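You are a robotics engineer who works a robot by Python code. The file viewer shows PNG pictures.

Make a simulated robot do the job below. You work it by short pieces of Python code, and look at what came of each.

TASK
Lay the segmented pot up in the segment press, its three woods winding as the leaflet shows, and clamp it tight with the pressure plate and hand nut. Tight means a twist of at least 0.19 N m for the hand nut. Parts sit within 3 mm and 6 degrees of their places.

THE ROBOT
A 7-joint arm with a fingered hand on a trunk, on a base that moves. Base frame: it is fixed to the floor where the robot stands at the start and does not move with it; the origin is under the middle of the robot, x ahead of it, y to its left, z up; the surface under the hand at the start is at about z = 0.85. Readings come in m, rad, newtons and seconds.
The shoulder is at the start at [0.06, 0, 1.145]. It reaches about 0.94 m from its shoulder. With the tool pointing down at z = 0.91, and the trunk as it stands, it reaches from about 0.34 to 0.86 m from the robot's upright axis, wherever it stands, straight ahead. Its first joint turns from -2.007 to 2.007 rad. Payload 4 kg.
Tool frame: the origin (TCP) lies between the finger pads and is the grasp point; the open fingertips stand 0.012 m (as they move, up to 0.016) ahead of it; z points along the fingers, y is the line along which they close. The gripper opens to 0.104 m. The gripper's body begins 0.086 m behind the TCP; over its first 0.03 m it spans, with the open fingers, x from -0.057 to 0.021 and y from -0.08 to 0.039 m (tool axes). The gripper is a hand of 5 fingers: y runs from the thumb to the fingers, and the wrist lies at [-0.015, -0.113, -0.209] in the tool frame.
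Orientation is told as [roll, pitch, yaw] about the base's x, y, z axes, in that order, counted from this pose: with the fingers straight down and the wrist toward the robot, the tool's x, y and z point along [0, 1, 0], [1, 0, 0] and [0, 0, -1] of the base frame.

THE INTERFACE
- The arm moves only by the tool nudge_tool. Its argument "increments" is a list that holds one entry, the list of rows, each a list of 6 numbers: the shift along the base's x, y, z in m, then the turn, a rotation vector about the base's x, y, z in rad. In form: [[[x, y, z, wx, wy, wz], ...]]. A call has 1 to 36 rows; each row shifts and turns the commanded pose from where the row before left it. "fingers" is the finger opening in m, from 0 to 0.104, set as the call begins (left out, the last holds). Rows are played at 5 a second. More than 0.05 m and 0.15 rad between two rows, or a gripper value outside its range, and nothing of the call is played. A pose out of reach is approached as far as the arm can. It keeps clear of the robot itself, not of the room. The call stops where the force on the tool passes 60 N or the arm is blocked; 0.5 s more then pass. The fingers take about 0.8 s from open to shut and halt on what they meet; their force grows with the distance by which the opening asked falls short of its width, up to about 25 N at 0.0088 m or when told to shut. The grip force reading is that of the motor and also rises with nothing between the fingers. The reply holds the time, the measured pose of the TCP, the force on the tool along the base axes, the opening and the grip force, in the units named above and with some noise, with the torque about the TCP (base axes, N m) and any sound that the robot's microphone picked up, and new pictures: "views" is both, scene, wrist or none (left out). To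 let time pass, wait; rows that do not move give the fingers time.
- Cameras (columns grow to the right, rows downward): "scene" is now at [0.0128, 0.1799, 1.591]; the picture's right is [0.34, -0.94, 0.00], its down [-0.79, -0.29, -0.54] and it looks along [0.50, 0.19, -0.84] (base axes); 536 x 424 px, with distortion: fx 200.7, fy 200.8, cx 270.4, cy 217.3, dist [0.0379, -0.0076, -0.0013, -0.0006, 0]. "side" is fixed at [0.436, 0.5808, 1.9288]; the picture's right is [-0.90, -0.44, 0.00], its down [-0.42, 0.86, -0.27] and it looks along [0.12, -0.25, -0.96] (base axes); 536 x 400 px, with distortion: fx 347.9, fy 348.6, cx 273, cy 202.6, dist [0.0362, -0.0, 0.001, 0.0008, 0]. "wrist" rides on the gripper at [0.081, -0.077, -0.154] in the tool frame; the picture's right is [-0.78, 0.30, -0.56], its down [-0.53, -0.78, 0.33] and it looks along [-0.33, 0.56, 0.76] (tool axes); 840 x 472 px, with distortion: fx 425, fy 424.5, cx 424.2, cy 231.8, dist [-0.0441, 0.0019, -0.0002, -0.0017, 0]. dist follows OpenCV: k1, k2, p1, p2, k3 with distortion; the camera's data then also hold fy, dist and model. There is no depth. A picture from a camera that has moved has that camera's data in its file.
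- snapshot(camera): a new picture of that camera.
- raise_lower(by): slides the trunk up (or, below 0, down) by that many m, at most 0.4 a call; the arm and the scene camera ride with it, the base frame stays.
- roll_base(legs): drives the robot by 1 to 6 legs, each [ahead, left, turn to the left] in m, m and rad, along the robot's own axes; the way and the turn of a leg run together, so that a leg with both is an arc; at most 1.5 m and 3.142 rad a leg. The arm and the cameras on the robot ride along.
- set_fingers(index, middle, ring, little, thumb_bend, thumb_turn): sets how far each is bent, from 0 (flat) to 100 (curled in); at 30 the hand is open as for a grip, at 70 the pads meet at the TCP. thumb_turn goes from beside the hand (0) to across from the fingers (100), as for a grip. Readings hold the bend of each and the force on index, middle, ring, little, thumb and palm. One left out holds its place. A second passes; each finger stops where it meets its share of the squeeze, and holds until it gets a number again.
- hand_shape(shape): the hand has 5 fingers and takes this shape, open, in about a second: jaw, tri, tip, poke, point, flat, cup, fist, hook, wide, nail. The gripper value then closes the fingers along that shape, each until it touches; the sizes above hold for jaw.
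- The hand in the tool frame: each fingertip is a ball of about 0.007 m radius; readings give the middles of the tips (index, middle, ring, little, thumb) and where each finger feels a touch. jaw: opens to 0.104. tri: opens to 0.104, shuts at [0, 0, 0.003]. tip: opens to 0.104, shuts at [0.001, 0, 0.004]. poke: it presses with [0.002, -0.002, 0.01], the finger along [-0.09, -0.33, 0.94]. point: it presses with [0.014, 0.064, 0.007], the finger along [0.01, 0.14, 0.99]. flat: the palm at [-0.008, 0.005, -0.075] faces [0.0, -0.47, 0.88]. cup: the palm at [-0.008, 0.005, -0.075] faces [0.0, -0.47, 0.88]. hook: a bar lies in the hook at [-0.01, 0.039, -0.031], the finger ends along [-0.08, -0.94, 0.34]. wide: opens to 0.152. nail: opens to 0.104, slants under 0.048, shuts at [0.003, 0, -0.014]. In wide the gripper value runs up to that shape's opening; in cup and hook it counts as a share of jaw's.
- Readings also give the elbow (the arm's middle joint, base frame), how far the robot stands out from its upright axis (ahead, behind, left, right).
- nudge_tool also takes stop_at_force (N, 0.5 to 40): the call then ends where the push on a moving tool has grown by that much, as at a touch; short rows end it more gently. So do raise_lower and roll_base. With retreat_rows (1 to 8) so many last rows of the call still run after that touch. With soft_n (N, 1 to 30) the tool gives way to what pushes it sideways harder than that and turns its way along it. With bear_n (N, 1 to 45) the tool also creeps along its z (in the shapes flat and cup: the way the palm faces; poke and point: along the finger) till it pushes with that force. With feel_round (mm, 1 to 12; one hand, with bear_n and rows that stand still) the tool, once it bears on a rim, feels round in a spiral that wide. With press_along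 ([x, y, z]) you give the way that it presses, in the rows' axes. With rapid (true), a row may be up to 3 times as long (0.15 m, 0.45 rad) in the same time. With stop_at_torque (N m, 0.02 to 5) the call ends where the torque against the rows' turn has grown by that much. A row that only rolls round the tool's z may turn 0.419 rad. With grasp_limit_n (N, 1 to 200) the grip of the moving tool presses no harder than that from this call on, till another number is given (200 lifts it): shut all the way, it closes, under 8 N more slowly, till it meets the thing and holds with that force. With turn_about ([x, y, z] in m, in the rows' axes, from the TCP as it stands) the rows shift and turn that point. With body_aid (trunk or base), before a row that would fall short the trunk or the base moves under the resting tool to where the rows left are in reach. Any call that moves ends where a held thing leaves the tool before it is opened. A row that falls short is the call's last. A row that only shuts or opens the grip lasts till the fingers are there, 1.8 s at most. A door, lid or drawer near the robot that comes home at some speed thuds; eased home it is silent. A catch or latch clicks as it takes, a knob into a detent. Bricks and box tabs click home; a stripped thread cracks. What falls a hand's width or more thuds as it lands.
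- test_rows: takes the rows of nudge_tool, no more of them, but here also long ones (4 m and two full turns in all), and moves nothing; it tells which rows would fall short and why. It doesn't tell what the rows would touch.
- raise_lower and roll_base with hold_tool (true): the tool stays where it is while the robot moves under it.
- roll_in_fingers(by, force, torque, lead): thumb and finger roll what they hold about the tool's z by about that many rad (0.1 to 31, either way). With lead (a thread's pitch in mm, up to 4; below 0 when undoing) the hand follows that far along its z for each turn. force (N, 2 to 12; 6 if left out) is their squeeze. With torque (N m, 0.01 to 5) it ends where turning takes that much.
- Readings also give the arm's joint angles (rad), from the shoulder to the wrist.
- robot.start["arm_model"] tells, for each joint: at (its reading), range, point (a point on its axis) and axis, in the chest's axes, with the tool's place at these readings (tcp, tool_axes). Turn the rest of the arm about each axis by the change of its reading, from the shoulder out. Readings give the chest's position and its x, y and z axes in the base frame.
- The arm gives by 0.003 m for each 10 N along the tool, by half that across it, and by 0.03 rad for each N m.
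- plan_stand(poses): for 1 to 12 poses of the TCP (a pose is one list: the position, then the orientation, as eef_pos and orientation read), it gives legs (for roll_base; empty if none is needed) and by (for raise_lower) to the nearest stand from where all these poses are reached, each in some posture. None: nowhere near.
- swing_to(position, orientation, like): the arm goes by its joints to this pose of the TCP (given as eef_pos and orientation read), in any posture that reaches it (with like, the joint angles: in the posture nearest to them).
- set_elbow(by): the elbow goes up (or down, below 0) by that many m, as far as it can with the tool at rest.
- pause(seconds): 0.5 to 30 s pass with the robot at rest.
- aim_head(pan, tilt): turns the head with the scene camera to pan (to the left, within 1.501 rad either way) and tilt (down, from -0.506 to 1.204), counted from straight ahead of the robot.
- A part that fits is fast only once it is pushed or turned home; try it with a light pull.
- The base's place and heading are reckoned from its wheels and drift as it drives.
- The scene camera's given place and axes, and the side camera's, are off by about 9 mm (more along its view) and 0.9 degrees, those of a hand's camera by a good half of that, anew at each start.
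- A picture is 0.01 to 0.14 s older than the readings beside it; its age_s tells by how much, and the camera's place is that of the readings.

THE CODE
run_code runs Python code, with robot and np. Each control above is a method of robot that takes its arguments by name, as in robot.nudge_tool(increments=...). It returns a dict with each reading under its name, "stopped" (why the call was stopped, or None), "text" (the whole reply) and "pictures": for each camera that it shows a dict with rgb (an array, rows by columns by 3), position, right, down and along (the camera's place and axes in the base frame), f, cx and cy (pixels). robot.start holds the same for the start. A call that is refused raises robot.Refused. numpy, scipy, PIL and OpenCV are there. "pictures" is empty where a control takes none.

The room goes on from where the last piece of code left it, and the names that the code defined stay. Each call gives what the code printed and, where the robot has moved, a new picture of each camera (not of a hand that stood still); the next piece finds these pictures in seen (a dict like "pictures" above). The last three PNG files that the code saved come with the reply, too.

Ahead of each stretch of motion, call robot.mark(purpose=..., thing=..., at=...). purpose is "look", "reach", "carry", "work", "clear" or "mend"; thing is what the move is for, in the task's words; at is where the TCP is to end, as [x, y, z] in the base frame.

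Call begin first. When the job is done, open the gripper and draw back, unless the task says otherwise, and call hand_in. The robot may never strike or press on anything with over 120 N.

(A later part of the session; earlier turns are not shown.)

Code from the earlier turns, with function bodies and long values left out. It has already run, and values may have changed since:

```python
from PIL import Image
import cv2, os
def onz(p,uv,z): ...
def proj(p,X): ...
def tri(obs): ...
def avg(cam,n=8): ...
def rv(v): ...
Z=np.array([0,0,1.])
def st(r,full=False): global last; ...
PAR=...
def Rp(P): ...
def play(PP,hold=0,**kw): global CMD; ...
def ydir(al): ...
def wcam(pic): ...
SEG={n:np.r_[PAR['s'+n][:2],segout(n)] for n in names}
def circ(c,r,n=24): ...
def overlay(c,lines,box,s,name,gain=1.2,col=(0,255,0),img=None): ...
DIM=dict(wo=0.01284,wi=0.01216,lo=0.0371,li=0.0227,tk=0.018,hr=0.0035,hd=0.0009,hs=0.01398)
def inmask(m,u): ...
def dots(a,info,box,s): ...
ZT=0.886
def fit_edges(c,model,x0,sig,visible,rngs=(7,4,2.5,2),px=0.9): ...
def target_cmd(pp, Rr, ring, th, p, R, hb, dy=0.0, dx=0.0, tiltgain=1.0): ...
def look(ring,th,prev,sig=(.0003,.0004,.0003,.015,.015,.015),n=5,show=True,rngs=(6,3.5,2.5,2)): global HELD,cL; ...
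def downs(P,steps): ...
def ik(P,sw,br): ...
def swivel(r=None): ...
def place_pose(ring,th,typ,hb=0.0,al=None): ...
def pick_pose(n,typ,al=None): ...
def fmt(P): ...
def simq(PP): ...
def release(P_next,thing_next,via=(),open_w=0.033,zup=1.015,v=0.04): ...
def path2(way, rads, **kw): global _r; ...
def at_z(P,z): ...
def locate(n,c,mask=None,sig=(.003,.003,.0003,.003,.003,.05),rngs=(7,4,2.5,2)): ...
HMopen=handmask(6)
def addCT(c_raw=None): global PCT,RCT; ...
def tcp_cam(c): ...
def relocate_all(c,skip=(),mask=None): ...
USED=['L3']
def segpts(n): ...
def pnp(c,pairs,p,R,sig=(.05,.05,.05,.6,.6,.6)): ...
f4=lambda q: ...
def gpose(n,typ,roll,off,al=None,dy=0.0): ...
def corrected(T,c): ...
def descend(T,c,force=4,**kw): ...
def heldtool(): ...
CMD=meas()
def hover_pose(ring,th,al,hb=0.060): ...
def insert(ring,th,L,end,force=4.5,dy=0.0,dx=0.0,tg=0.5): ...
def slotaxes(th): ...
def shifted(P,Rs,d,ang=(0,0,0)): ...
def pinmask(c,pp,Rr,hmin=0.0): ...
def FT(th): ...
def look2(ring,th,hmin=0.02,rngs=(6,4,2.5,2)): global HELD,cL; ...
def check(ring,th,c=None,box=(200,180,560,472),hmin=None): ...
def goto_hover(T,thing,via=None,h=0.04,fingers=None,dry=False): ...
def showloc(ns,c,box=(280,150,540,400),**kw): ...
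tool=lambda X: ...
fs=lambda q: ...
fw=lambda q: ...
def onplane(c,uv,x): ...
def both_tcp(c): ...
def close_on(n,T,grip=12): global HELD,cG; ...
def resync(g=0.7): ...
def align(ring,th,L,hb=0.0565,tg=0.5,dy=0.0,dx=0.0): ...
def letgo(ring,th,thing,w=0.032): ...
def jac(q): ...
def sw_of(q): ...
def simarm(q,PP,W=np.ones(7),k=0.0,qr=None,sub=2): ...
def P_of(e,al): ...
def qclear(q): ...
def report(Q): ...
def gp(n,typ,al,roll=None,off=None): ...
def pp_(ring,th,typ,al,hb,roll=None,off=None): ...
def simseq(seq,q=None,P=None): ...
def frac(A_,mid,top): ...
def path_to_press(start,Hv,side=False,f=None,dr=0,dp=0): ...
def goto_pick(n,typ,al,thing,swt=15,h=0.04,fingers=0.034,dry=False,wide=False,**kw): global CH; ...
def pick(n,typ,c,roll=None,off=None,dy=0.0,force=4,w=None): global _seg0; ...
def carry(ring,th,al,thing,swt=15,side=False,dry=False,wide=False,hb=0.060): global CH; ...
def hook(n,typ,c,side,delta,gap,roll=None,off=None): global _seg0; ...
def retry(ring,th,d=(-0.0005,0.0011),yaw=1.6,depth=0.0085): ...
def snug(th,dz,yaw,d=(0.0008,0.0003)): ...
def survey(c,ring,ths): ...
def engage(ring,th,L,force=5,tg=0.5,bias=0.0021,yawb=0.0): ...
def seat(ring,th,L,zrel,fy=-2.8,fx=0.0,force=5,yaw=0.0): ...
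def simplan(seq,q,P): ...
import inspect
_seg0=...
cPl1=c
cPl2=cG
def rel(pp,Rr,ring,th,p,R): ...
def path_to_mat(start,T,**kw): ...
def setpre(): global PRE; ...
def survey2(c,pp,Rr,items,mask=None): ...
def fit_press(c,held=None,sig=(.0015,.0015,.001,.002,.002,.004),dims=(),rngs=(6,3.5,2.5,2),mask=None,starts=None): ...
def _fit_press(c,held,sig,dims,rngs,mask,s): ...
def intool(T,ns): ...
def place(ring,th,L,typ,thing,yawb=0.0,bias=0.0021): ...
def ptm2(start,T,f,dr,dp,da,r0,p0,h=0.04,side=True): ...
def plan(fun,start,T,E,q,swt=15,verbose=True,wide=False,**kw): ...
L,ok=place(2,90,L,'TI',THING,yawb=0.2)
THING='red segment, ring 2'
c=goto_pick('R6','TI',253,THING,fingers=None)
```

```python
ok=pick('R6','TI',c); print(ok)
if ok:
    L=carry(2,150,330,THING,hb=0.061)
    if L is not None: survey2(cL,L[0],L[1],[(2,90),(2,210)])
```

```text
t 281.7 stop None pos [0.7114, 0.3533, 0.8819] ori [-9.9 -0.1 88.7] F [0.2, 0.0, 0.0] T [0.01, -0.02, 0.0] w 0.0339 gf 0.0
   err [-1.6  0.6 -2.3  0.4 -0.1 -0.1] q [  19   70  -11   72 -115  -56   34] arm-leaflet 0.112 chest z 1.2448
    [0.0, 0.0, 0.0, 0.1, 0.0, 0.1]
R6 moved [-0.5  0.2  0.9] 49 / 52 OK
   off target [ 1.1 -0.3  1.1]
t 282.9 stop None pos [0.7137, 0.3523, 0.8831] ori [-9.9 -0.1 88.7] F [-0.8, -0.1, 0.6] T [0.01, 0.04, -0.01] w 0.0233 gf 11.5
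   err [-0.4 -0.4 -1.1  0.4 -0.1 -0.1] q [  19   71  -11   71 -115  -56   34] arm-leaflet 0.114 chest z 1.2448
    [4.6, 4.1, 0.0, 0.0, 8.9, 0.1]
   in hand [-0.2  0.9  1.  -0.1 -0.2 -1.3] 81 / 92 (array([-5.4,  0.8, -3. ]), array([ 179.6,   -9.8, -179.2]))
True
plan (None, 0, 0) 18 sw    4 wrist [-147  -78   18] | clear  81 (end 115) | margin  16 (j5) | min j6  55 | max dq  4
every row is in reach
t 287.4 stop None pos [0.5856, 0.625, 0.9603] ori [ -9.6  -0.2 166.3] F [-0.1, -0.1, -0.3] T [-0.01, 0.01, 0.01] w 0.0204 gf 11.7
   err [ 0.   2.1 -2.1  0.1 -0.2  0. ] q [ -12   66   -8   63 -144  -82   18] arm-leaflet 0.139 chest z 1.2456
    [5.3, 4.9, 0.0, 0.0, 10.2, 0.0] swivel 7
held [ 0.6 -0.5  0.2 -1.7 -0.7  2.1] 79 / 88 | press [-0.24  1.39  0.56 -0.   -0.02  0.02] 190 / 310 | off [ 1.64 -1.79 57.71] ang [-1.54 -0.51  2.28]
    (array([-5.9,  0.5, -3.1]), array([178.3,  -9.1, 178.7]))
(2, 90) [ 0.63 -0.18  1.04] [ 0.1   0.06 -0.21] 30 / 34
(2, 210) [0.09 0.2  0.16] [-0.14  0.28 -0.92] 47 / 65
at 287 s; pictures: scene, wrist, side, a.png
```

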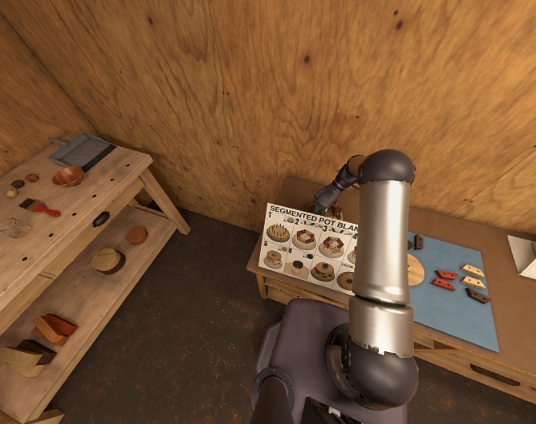

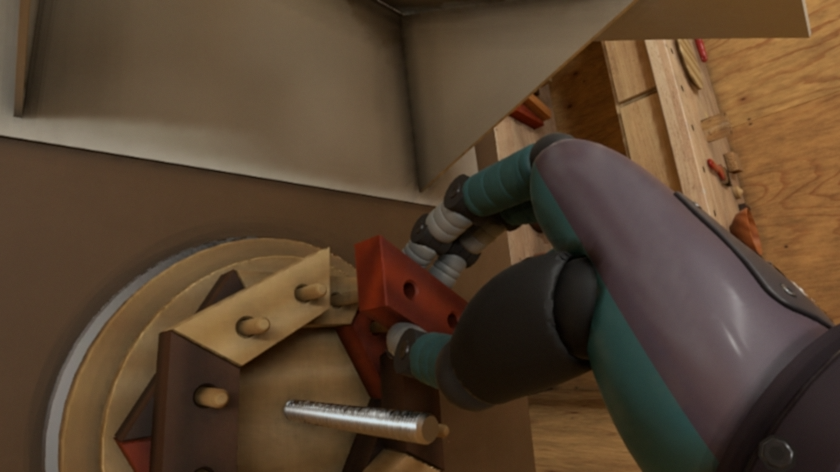

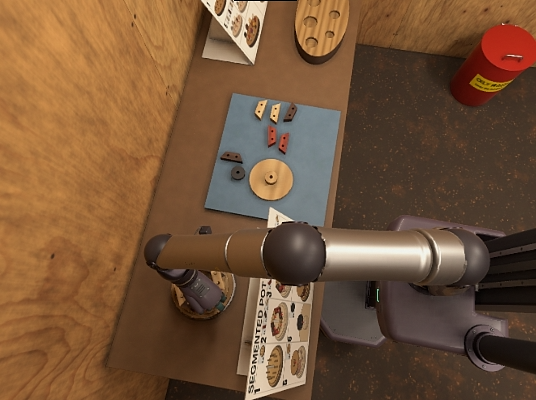

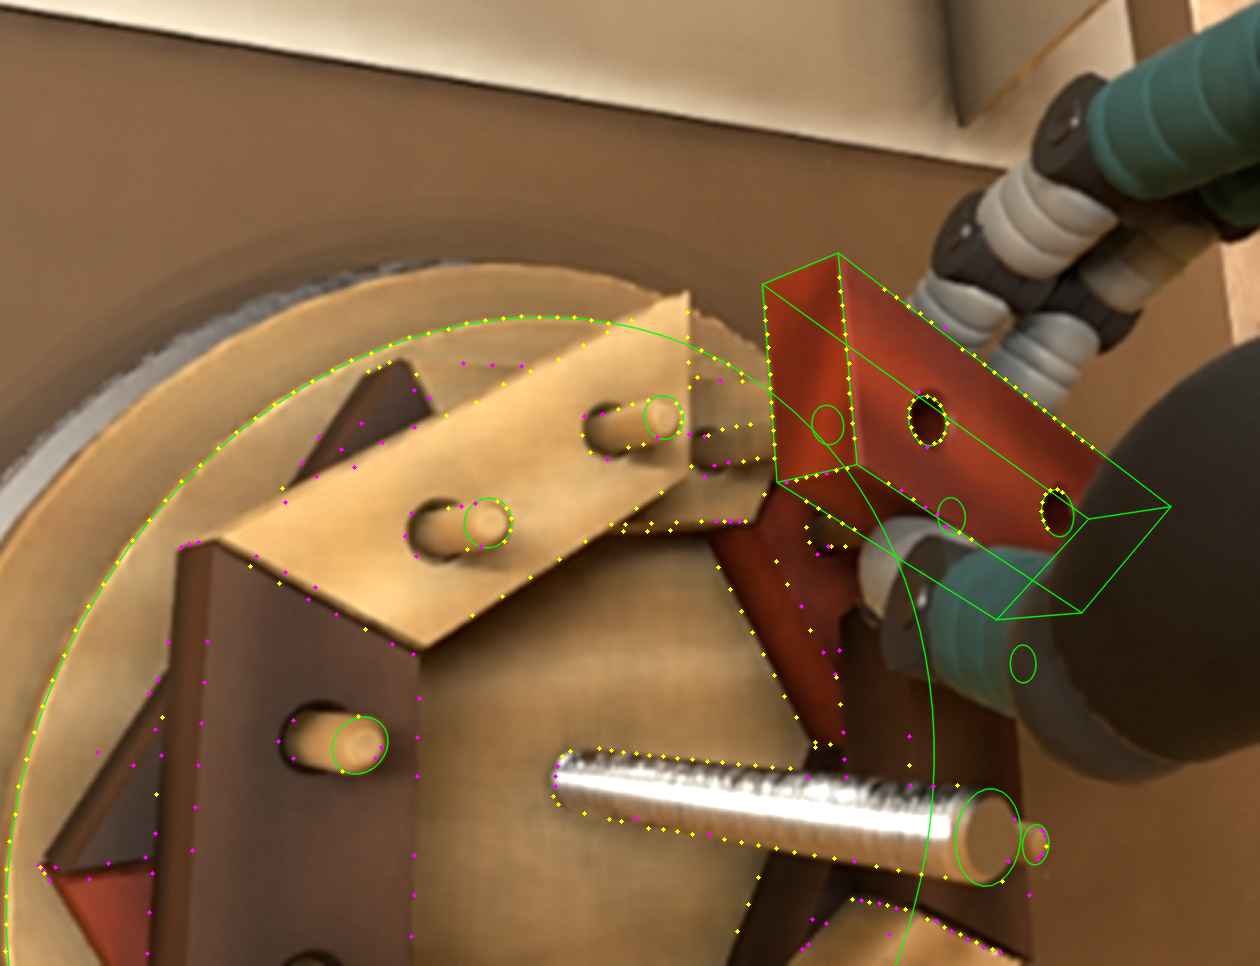

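```python
L,ok=place(2,150,L,'TI',THING,yawb=0.0); print(ok)
```

```text
corr [-2.2 -1.  -1.2 -2.4 -0.3 -0.8]
t 288.2 stop None pos [0.5831, 0.6231, 0.9603] ori [ -9.4  -1.1 164.4] F [0.4, -0.4, -0.1] T [0.01, -0.01, -0.04] w 0.0206 gf 12.0
   err [-0.3  1.3 -0.9  0.5 -0.2 -0.1] q [ -12   66   -8   64 -143  -81   19] arm-leaflet 0.138 chest z 1.2456
held [-0.3 -0.2 -0.3  0.2 -0.2 -1.5] 80 / 87 | press [-0.84  0.35  0.99 -0.08  0.04 -0.04] 201 / 320 | off [-0.97 -0.06 57.81] ang [-0.51 -0.62 -1.14]
   corr [ 0.1  1.  -0.8  1.1 -0.3 -0.3]
t 290.6 stop None pos [0.5827, 0.6256, 0.9446] ori [ -9.1  -1.4 165.2] F [1.5, 0.4, 0.5] T [0.02, -0.05, 0.02] w 0.0201 gf 11.9
   err [ 1.   2.3 -1.4  0.2 -0.2 -0.1] q [ -12   68   -8   62 -143  -81   19] arm-leaflet 0.128 chest z 1.2456
   F,T (array([ 0.7, -1.4,  0.8]), array([-0.04, -0.03,  0.02])) [4.7, 4.4, 0.0, 0.1, 11.4, 0.1] swivel 7
held [ 0.3 -0.3 -0.2 -0.1 -0.6 -0.1] 59 / 63 | off [-0.05  0.46 42.52] ang [-0.46 -0.7  -0.4 ]
   side step [0.3 0.6 0. ]
t 292.8 stop None pos [0.5836, 0.6244, 0.924] ori [ -9.1  -1.3 165.2] F [3.7, 0.1, 0.6] T [-0.01, -0.09, 0.01] w 0.0198 gf 12.0
   err [ 2.4  0.7  1.1  0.2 -0.2 -0. ] q [ -12   71   -8   61 -143  -80   18] arm-leaflet 0.115 chest z 1.2456
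   F,T (array([ 1. , -3.6,  0.6]), array([-0.09, -0.01,  0.01])) [4.6, 4.3, 0.1, 0.0, 11.9, 0.0]
held [-0.2 -0.5  0.  -0.3  0.2  0.1] 31 / 34 | off [ 0.11  0.44 20.04] ang [-0.75 -0.59 -0.3 ]
t 294.5 stop None pos [0.5811, 0.6257, 0.9225] ori [ -9.   -1.5 165.4] F [1.0, 0.2, 0.0] T [0.01, -0.02, -0.03] w 0.0319 gf 0.1
   err [-0.1  2.  -0.4  0.3 -0.3 -0.3] q [ -12   71   -8   61 -143  -80   18] arm-leaflet 0.115 chest z 1.2456
    [0.1, 0.1, 0.0, 0.1, 0.1, 0.0] [ 0.1 -0.9  0.2]
seat [-0.73  0.44  0.08] [ 0.02 -0.11 -0.38] 14 / 19
True
at 294 s; pictures: scene, wrist, side, a.png
```

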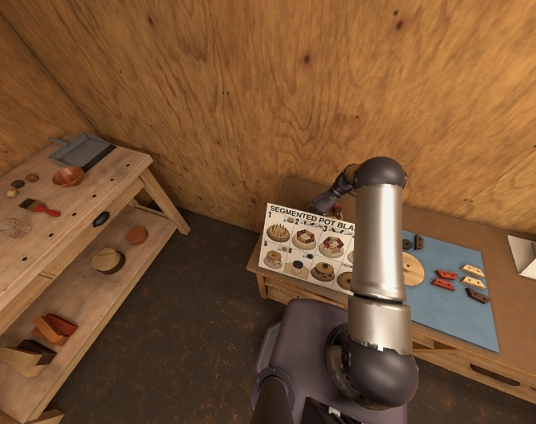

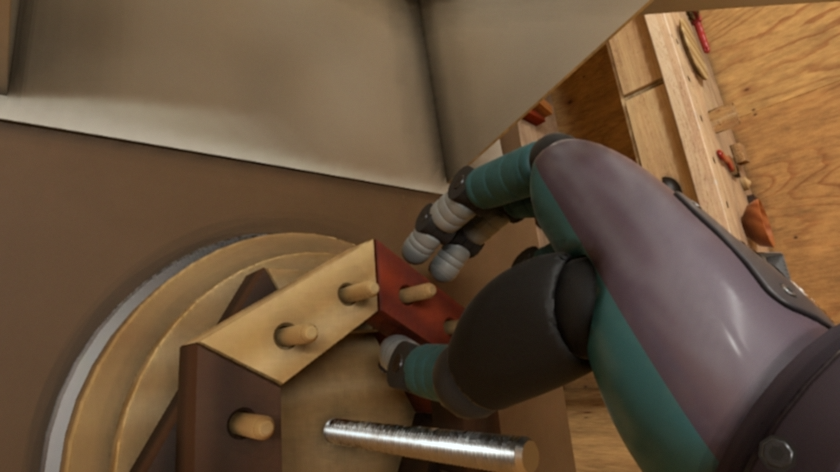

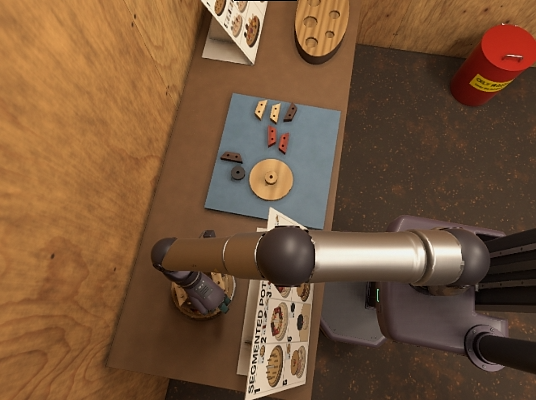

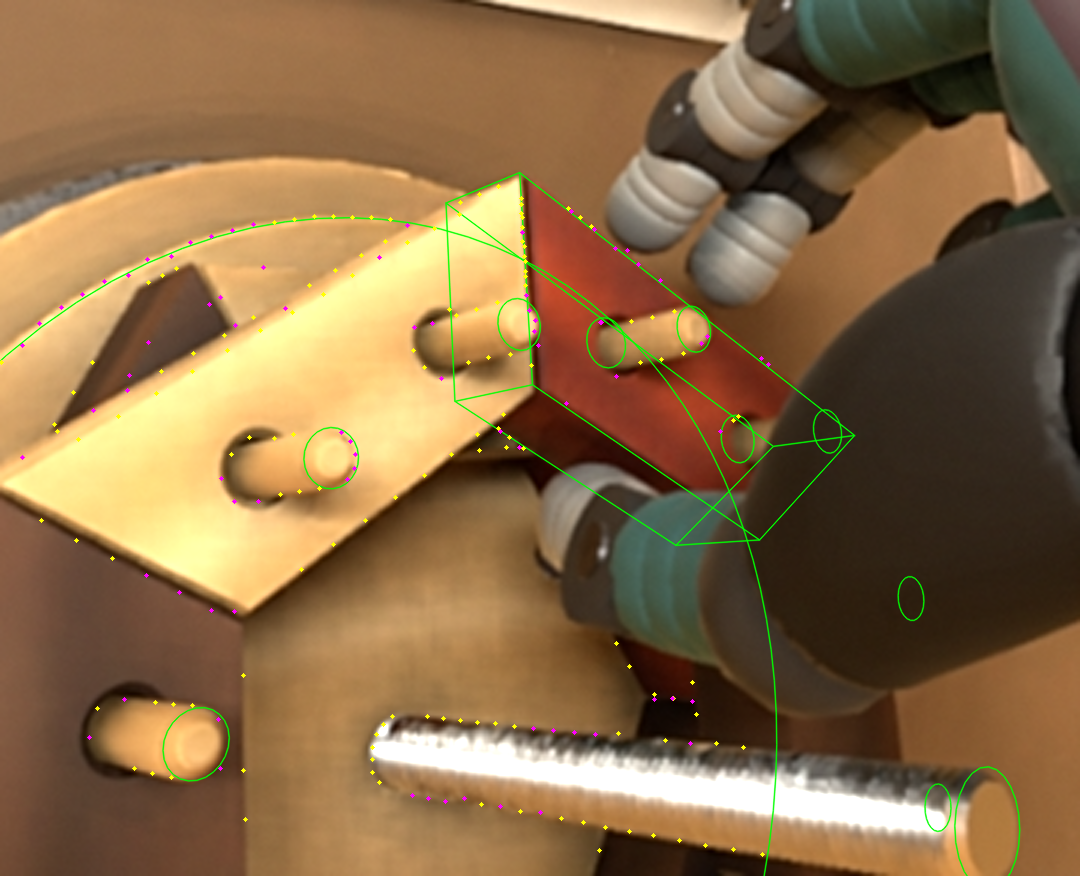

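```python
setpre()
THING='dark segment, ring 3'
c=goto_pick('D4','TI',269,THING,fingers=None)
if c is not None: relocate_all(c,skip=('D4',)); cNut2=c
T=gpose('D4','TI',10,0.005); print(np.round((np.r_[PAR['pnut'][:2],0.887]-T[:3])@Rp(T)*1e3,1))
```

```text
pre [0. 0. 0. 0. 0. 0.]
plan (None, 0, 0) 20 sw   18 wrist [-126  -82   32] | clear  79 (end 163) | margin  20 (j5) | min j6  80 | max dq  4
every row is in reach
t 299.6 stop None pos [0.7396, 0.2117, 0.923] ori [ -9.7  -0.3 104.3] F [1.2, -0.4, 0.4] T [0.02, 0.01, 0.02] w 0.0319 gf 0.1
   err [-1.  -1.2 -0.5  0.1 -0.3 -0.3] q [  31   80  -18   42 -127  -84   33] arm-leaflet 0.182 chest z 1.242
    swivel 19
D4 moved [0.6 2.5 0.5] 86 / 100 OK
[24.4 50.9 -7.9]
at 300 s; pictures: scene, wrist, side, a.png
```

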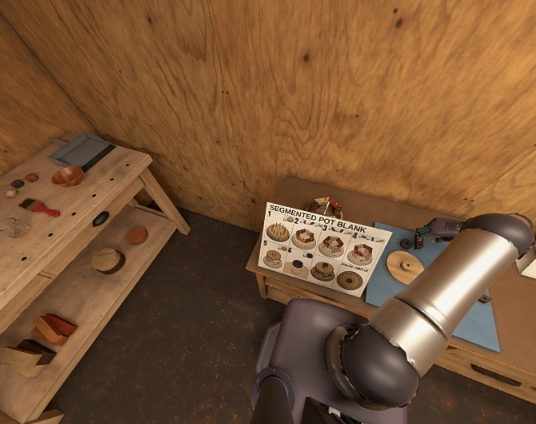

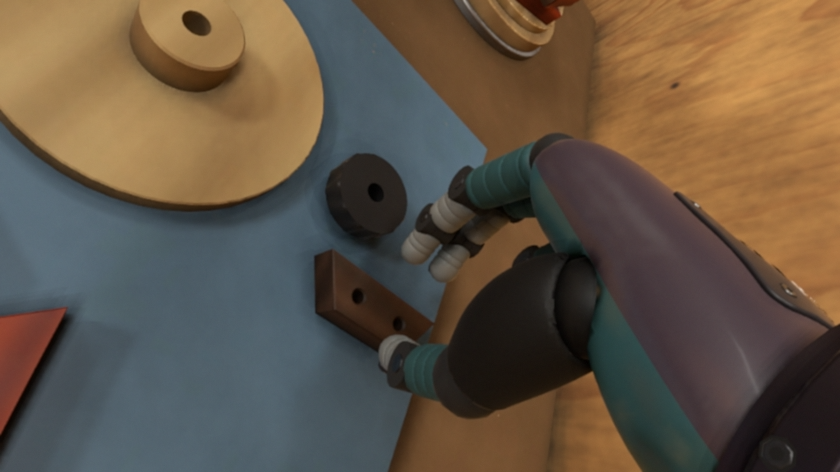

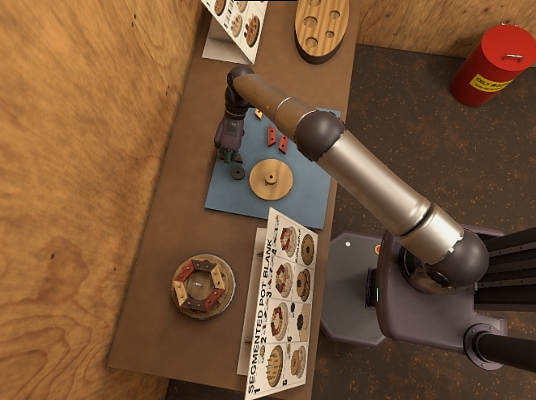

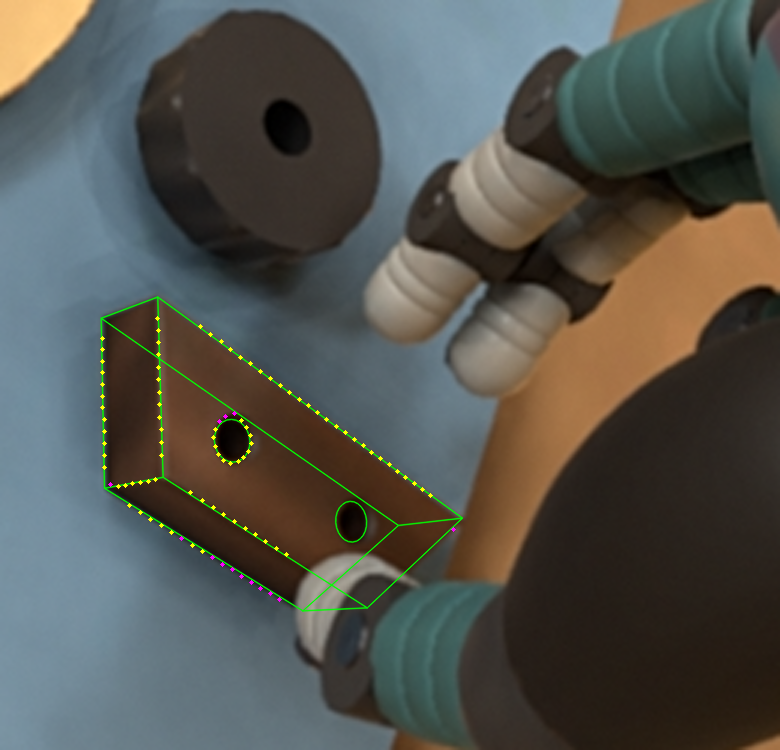

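```python
print({k:PAR[k] for k in PAR if k in('pplate','pnut')})
Image.fromarray(overlay(c,[],(300,135,430,255),8,None,3)).save('a.png')
Image.fromarray(overlay(cPl1,[],(260,0,500,250),4,None,1.2)).save('b.png')
```

```text
{'pplate': array([0.5997, 0.2291, 0.8991]), 'pnut': array([0.7037, 0.258 , 0.8871])}
at 300 s; pictures: a.png, b.png
```

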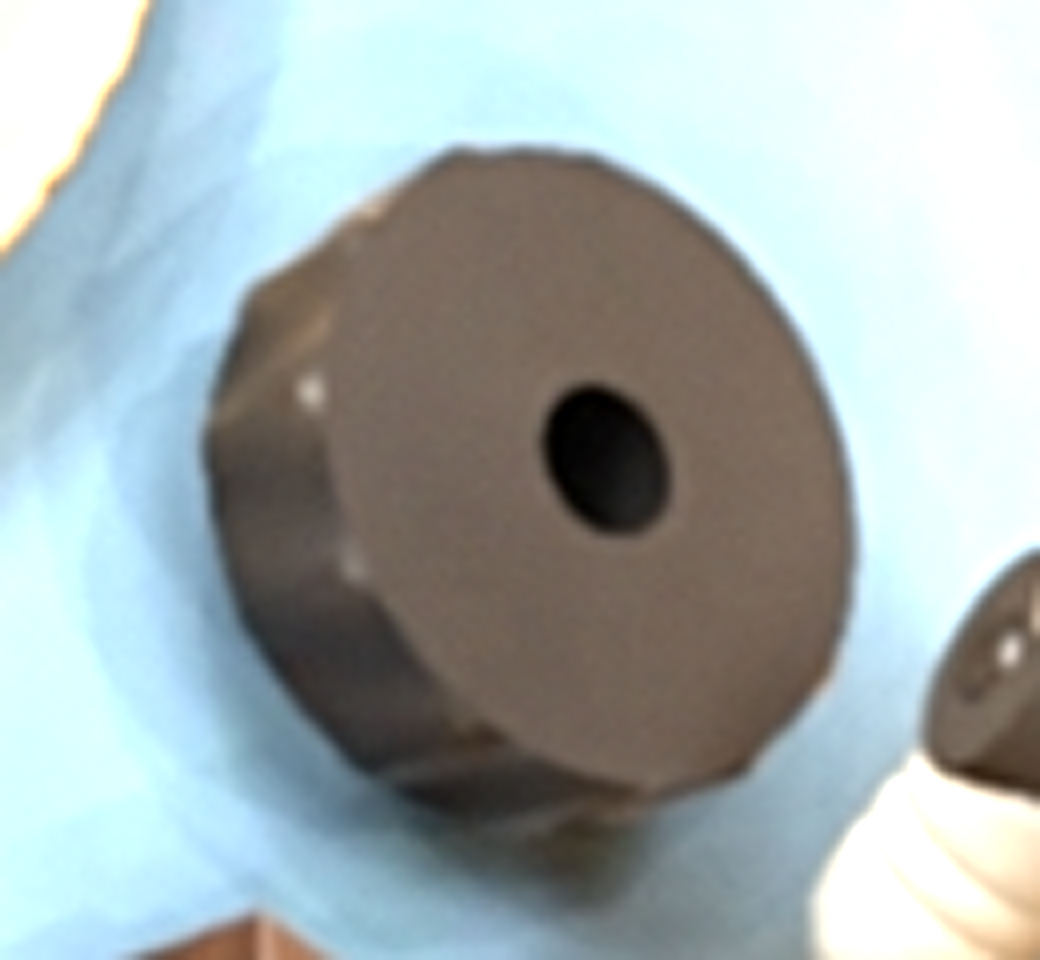

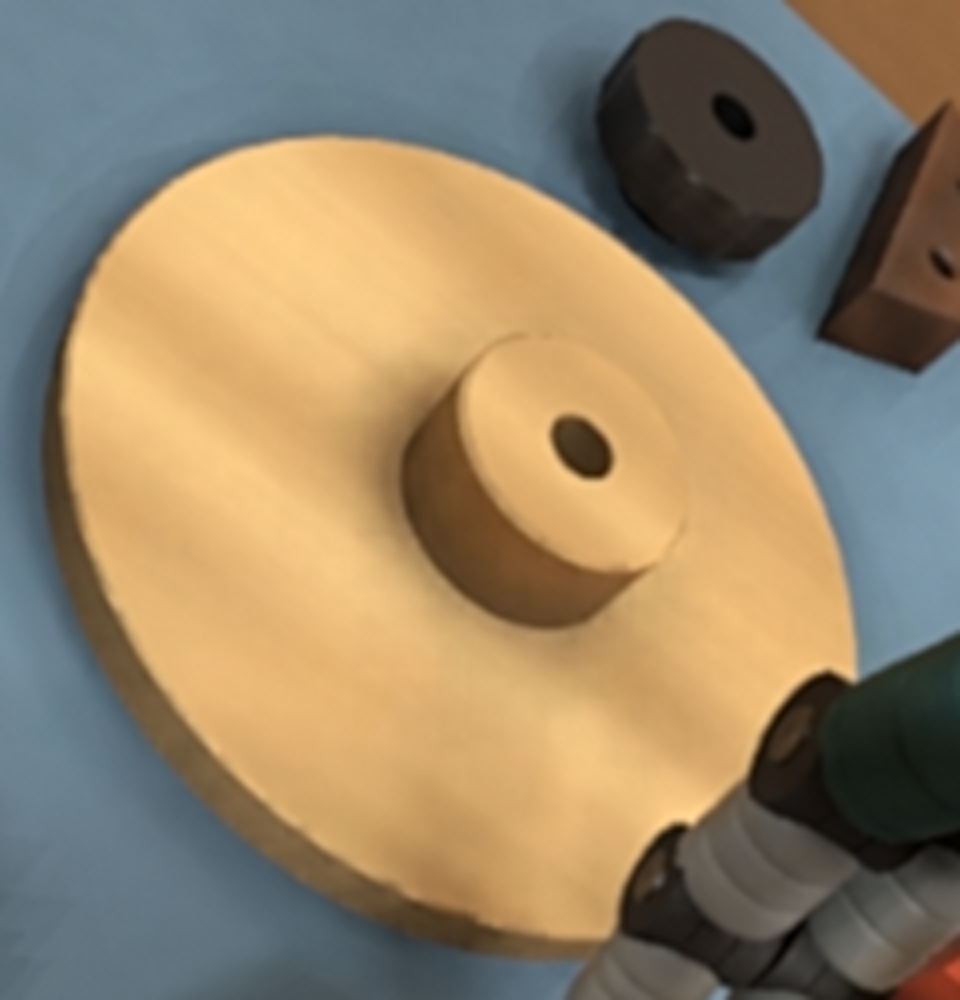

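```python
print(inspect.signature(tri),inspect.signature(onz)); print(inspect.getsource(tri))
def cyl_samples(ol,parts):
    # parts: list of (kind, r, z0, z1); local frame, camera at ol
    X=[];T=[]; a=np.arctan2(ol[1],ol[0]); d=np.hypot(ol[0],ol[1])
    def arc(r,z,a0,a1,m):
        for b in np.linspace(a0,a1,m): X.append([r*np.cos(b),r*np.sin(b),z]); T.append([-np.sin(b),np.cos(b),0])
    for kind,r,z0,z1,m in parts:
        if kind=='hole': arc(r,z1,0,2*np.pi*(1-1/m),m); continue
        da=np.arccos(min(r/d,0.999)); arc(r,z1,0,2*np.pi*(1-1/m),m); arc(r,z0,a-da*0.95,a+da*0.95,m//2)
        for s in(-1,1):
            for t in np.linspace(0.15,0.85,5): X.append([r*np.cos(a+s*da),r*np.sin(a+s*da),z0+(z1-z0)*t]); T.append([0,0,1])
    return np.array(X),np.array(T,float)
ND=dict(r=0.0195,h=0.017,rh=0.0045); PLD=dict(r=0.069,h=0.011,rb=0.019,hb=0.031,rh=0.005)
nutparts=lambda D:[('cyl',D['r'],0,D['h'],48),('hole',D['rh'],0,D['h'],16)]
plateparts=lambda D:[('cyl',D['r'],0,D['h'],120),('cyl',D['rb'],D['h'],D['hb'],48),('hole',D['rh'],0,D['hb'],16)]
def fit_round(c,p,R,parts,DD,sig,mask=None,dims=(),rngs=(8,5,3,2),occ=None):
    ol=(c['position']-p)@R
    def un(x):
        D=dict(DD); D.update({k:DD[k]+x[5+i] for i,k in enumerate(dims)}); Rn=rv(np.r_[x[3:5],0])@R; h=DD.get('hb',DD['h'])*0.7; return p+x[:3]+R@Z*h-Rn@Z*h,Rn,D
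    def model(x,xr):
        pp,RR,D=un(x); X,T=cyl_samples(ol,parts(D)); return pp+X@RR.T,T@RR.T
    def vis(X,x):
        ok=((X-c['position'])@c['along']>0.03)
        if mask is not None: ok&=~inmask(mask,proj(c,X))
        return ok
    x,info=fit_edges(c,model,np.zeros(5+len(dims)),list(sig)+[0.002]*len(dims),vis,rngs); info['x']=x
    return un(x)+(info,)
def roundlines(p,R,parts):
    L=[]
    for kind,r,z0,z1,m in parts:
        L.append(p+circ([0,0,z1],r,60)@R.T)
        if kind=='cyl': L.append(p+circ([0,0,z0],r,60)@R.T)
    return L
print(tri([(c,(375.4,192.0)),(cPl1,(442.9,28.6))]))
print(tri([(c,(196,23)),(cPl1,(405.1,111.4))]))
```

```text
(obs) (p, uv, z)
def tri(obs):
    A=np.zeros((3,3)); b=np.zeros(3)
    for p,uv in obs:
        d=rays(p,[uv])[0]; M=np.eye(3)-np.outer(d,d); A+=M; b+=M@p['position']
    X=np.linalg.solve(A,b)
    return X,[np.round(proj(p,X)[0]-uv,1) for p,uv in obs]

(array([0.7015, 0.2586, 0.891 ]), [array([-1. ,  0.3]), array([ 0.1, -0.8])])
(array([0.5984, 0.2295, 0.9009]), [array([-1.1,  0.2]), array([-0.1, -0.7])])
at 300 s; pictures: none, as the robot has not moved
```

```python
ND=dict(r=0.0195,h=0.020,rh=0.0042); NUT=np.array([0.7015,0.2586,0.869]); PLT=np.array([0.5984,0.2295,0.869])
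ims=[]
for cc,box in ((c,(300,135,430,255)),(cPl1,(385,0,485,80))):
    p,R,D,i=fit_round(cc,NUT,np.eye(3),nutparts,ND,[.003,.003,.0008,.003,.003],HMopen,dims=('r','h','rh')); print(np.round(p,4),{k:round(v*1e3,1) for k,v in D.items()},i['good'],i['n'])
    s=600//(box[2]-box[0]); a=dots(overlay(cc,roundlines(p,R,nutparts(D)),box,s,None,2.5),i,box,s); ims.append(cv2.resize(a,(600,520)))
Image.fromarray(np.hstack(ims)).save('a.png'); ims=[]
for cc,box in ((c,(0,0,340,230)),(cPl1,(260,20,500,250)),(cPl2,(280,0,530,230))):
    p,R,D,i=fit_round(cc,PLT,np.eye(3),plateparts,PLD,[.003,.003,.0008,.003,.003],HMopen,dims=('r','h','rb','hb','rh')); print(np.round(p,4),{k:round(v*1e3,1) for k,v in D.items()},i['good'],i['n'])
    a=dots(overlay(cc,roundlines(p,R,plateparts(D)),box,2,None,1.2),i,box,2); ims.append(a[:460])
Image.fromarray(np.hstack(ims)).save('b.png')
```

```text
[0.7034 0.2652 0.8694] {'r': np.float64(22.9), 'h': np.float64(14.9), 'rh': np.float64(5.6)} 74 91
[0.7005 0.258  0.869 ] {'r': np.float64(22.0), 'h': np.float64(22.0), 'rh': np.float64(5.3)} 75 94
[0.5984 0.2301 0.8691] {'r': np.float64(69.7), 'h': np.float64(11.4), 'rb': np.float64(20.0), 'hb': np.float64(31.2), 'rh': np.float64(5.5)} 158 193
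[0.5982 0.2292 0.869 ] {'r': np.float64(69.4), 'h': np.float64(11.2), 'rb': np.float64(19.9), 'hb': np.float64(31.1), 'rh': np.float64(5.5)} 218 233
[0.5997 0.229  0.8692] {'r': np.float64(70.2), 'h': np.float64(11.1), 'rb': np.float64(20.0), 'hb': np.float64(30.8), 'rh': np.float64(5.5)} 154 185
at 300 s; pictures: a.png, b.png
```

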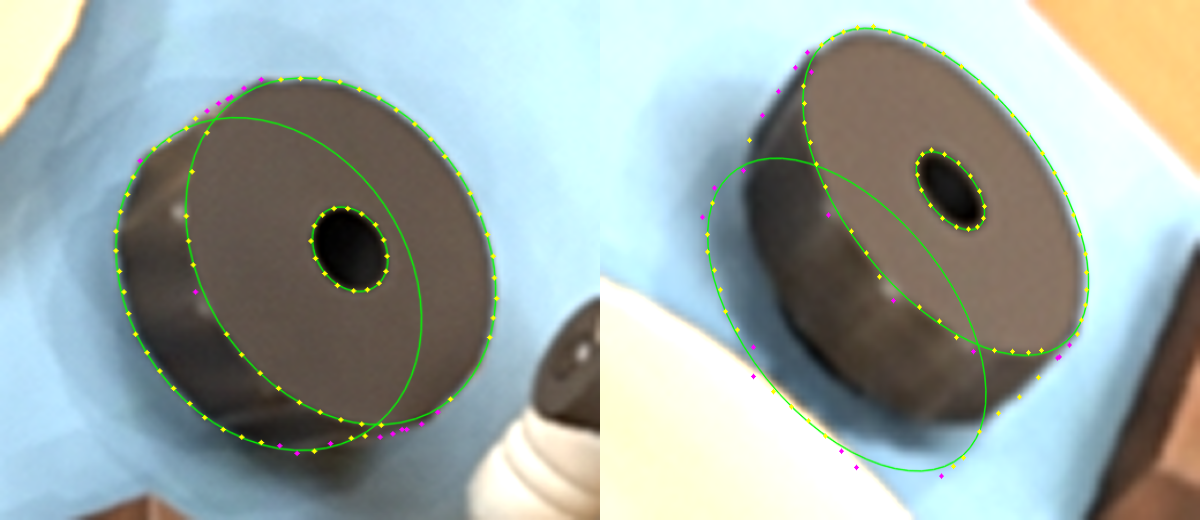

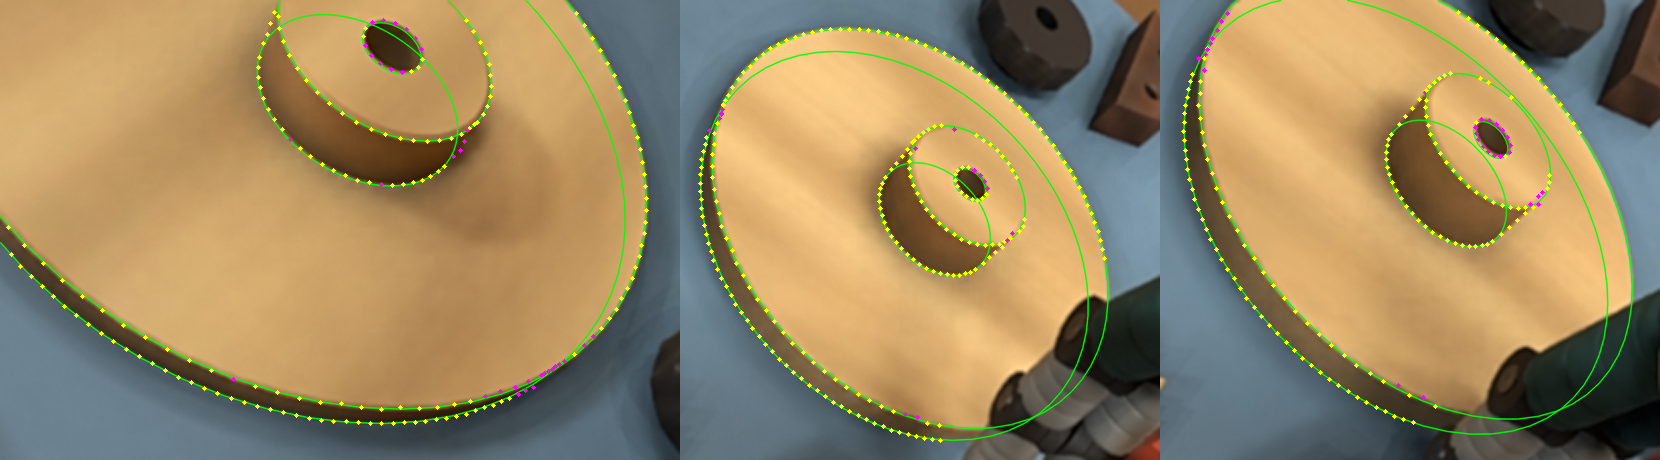

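```python
ND=dict(r=0.022,h=0.0143,rh=0.0053); NUT=np.array([0.7010,0.2585,0.8767]); PLD=dict(r=0.0697,h=0.0112,rb=0.020,hb=0.031,rh=0.0055); PLT=np.array([0.5986,0.2294,0.869])
def hook(n,typ,c,side,delta,gap,roll=None,off=None,pw=1.8):
    global _seg0
    roll=(10 if typ=='TI' else 0) if roll is None else roll; off=(0.005 if typ=='TI' else -0.008) if off is None else off
    face=DIM['wo'] if (typ=='TI')==(side>0) else DIM['wi']; ft=np.array(last['fingertips']); ty=ft[:2,1].mean() if side>0 else -ft[4,1]; tz=0.004 if side>0 else 0.003
    s=min(0.007,gap*0.47); h=max(np.sqrt(max(0.007**2-s*s,0)),0.0099-(gap-s),0.0025)+0.0003
    T0=gpose(n,typ,0,off,dy=side*(face+s-ty)); T0[2]=ZT+h+tz; T0=corrected(T0,c); y=ydir(T0[3]); zg=T0[2]-(ZT+h+tz)+(0.8835 if roll else 0.8827)
    PP=list(path2([at_z(T0,T0[2]+0.008),T0],[0.003],v=0.006,w=0.07,acc=0.6)); nst=max(4,int(np.ceil(delta/0.003)))
    for i in range(1,nst+1):
        t=i/nst; P=T0.copy(); P[:3]-=side*y*delta*t; P[2]=T0[2]+(zg-T0[2])*min(1,0.3*t+0.7*t**(pw+0.5)); P[4]=roll*np.clip(2*t-1,0,1); PP.append(P)
    r=play(np.array(PP),stop_at_force=5); print('   ',r['finger forces'],r.get('touch'))
    SEG[n][:2]-=(side*y*(delta+0.007-s))[:2]
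    c=wcam(avg('wrist',4)); ok=showloc([n],c,rngs=(10,6,3,2))[0]
    if r['stopped'] or not ok: return False
    _seg0=SEG[n].copy(); T=gpose(n,typ,roll,off,dy=-side*0.002); print('    turn',round(T[3]-CMD[3],1))
    if abs(T[3]-CMD[3])>6: return False
    ok=close_on(n,T)
    if ok: USED.append(n)
    return ok
ok=hook('D4','TI',c,+1,0.015,0.017); print(ok)
```

```text
t 302.6 stop None pos [0.746, 0.1997, 0.8834] ori [ -9.7   0.1 104.9] F [1.0, -0.7, 0.4] T [-0.01, -0.01, -0.01] w 0.0319 gf 0.1
   err [ 0.   0.7  0.2  0.2 -0.3  0.1] q [  33   88  -19   32 -126  -85   34] arm-leaflet 0.162 chest z 1.242
    [0.0, 0.0, 0.1, 0.0, 0.0, 0.0] None
D4 moved [0.4 2.6 1.2] 62 / 72 OK
    turn 1.2
D4 moved [0.  0.1 0.1] 60 / 72 OK
   off target [-1.7  2.5  0.3]
t 303.9 stop None pos [0.744, 0.2026, 0.8832] ori [ -9.9  -0.1 104.9] F [0.1, 0.0, 0.2] T [0.01, -0.01, -0.03] w 0.0215 gf 12.1
   err [-0.3  1.1  0.   0.1 -0.1 -0.1] q [  33   87  -19   33 -126  -85   33] arm-leaflet 0.163 chest z 1.242
    [5.9, 5.0, 0.0, 0.1, 11.1, 0.1]
   in hand [-1.6 -1.2  1.1 -0.3 -0.1 -0.7] 80 / 95 (array([-4.9,  1.7, -3. ]), array([179.7,  -9.8, 179.4]))
True
at 304 s; pictures: scene, wrist, side, a.png
```

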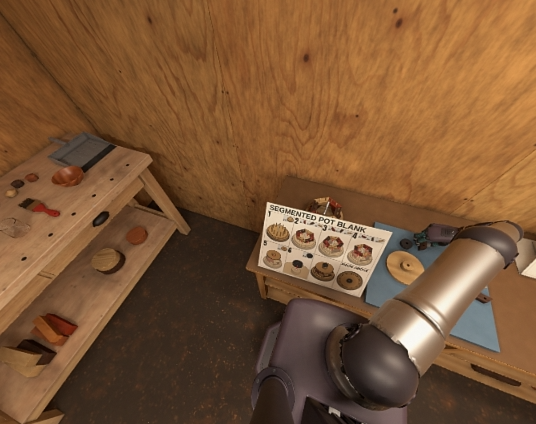

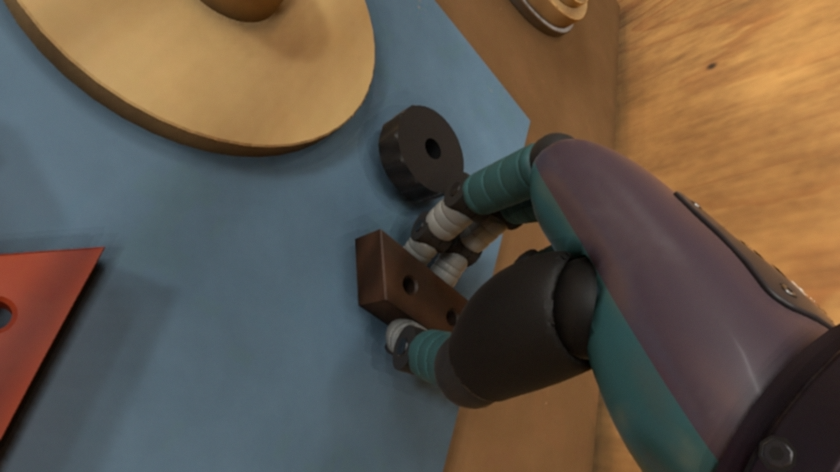

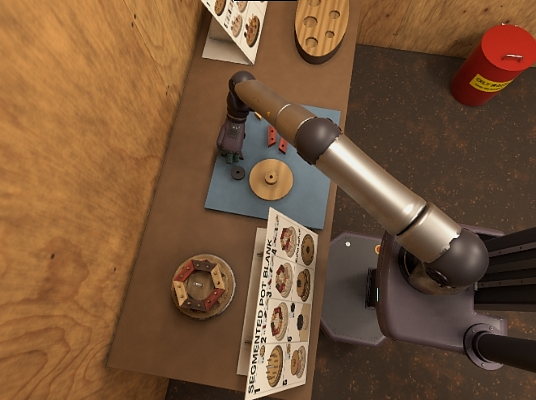

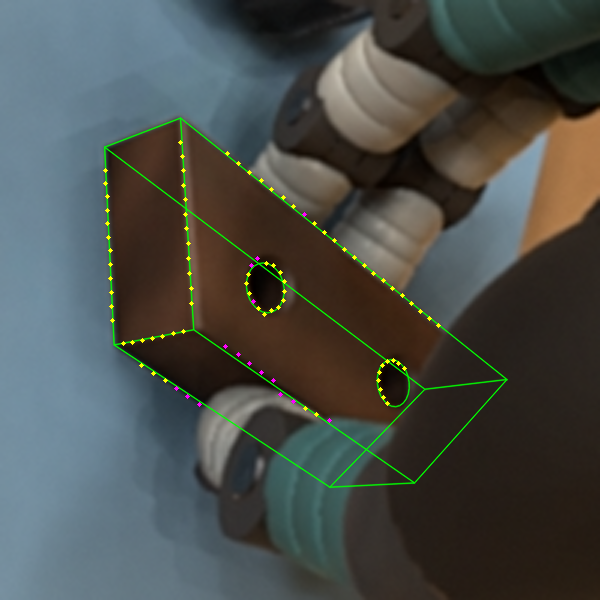

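```python
cNut3=cG
L=carry(3,120,300,THING,hb=0.063)
if L is not None: survey2(cL,L[0],L[1],[(2,150),(2,210),(2,270)])
```

```text
plan (None, 0, 0) 20 sw    7 wrist [-127  -64   32] | clear  62 (end  69) | margin  27 (j6) | min j6  64 | max dq  4
every row is in reach
t 308.3 stop None pos [0.5964, 0.6472, 0.9634] ori [ -9.9  -0.5 135.2] F [-0.6, 0.9, 0.3] T [-0.01, 0.03, -0.01] w 0.0208 gf 12.6
   err [-1.1  0.3 -1.1  0.4  0.1 -0. ] q [ -12   61   -8   74 -129  -65   34] arm-leaflet 0.128 chest z 1.2452
    [5.6, 5.7, 0.0, 0.0, 11.3, 0.1] swivel 8
held [ 0.2 -0.4  0.3 -0.6 -0.1 -0.2] 79 / 89 | press [-0.67  0.02 -0.08  0.13  0.06  0.1 ] 186 / 321 | off [-2.05 -1.63 61.82] ang [-0.59 -0.05  0.13]
    (array([-5.1,  1.4, -3.3]), array([179. ,  -9.8, 179.6]))
(2, 150) [-0.55  0.84 -1.01] [-0.03 -0.13 -0.01] 46 / 53
(2, 210) [-0.04  0.1   0.11] [ 0.53  0.12 -0.05] 93 / 101
(2, 270) [ 0.56  0.04 -0.98] [0.03 0.08 0.17] 23 / 27
at 308 s; pictures: scene, wrist, side, a.png
```

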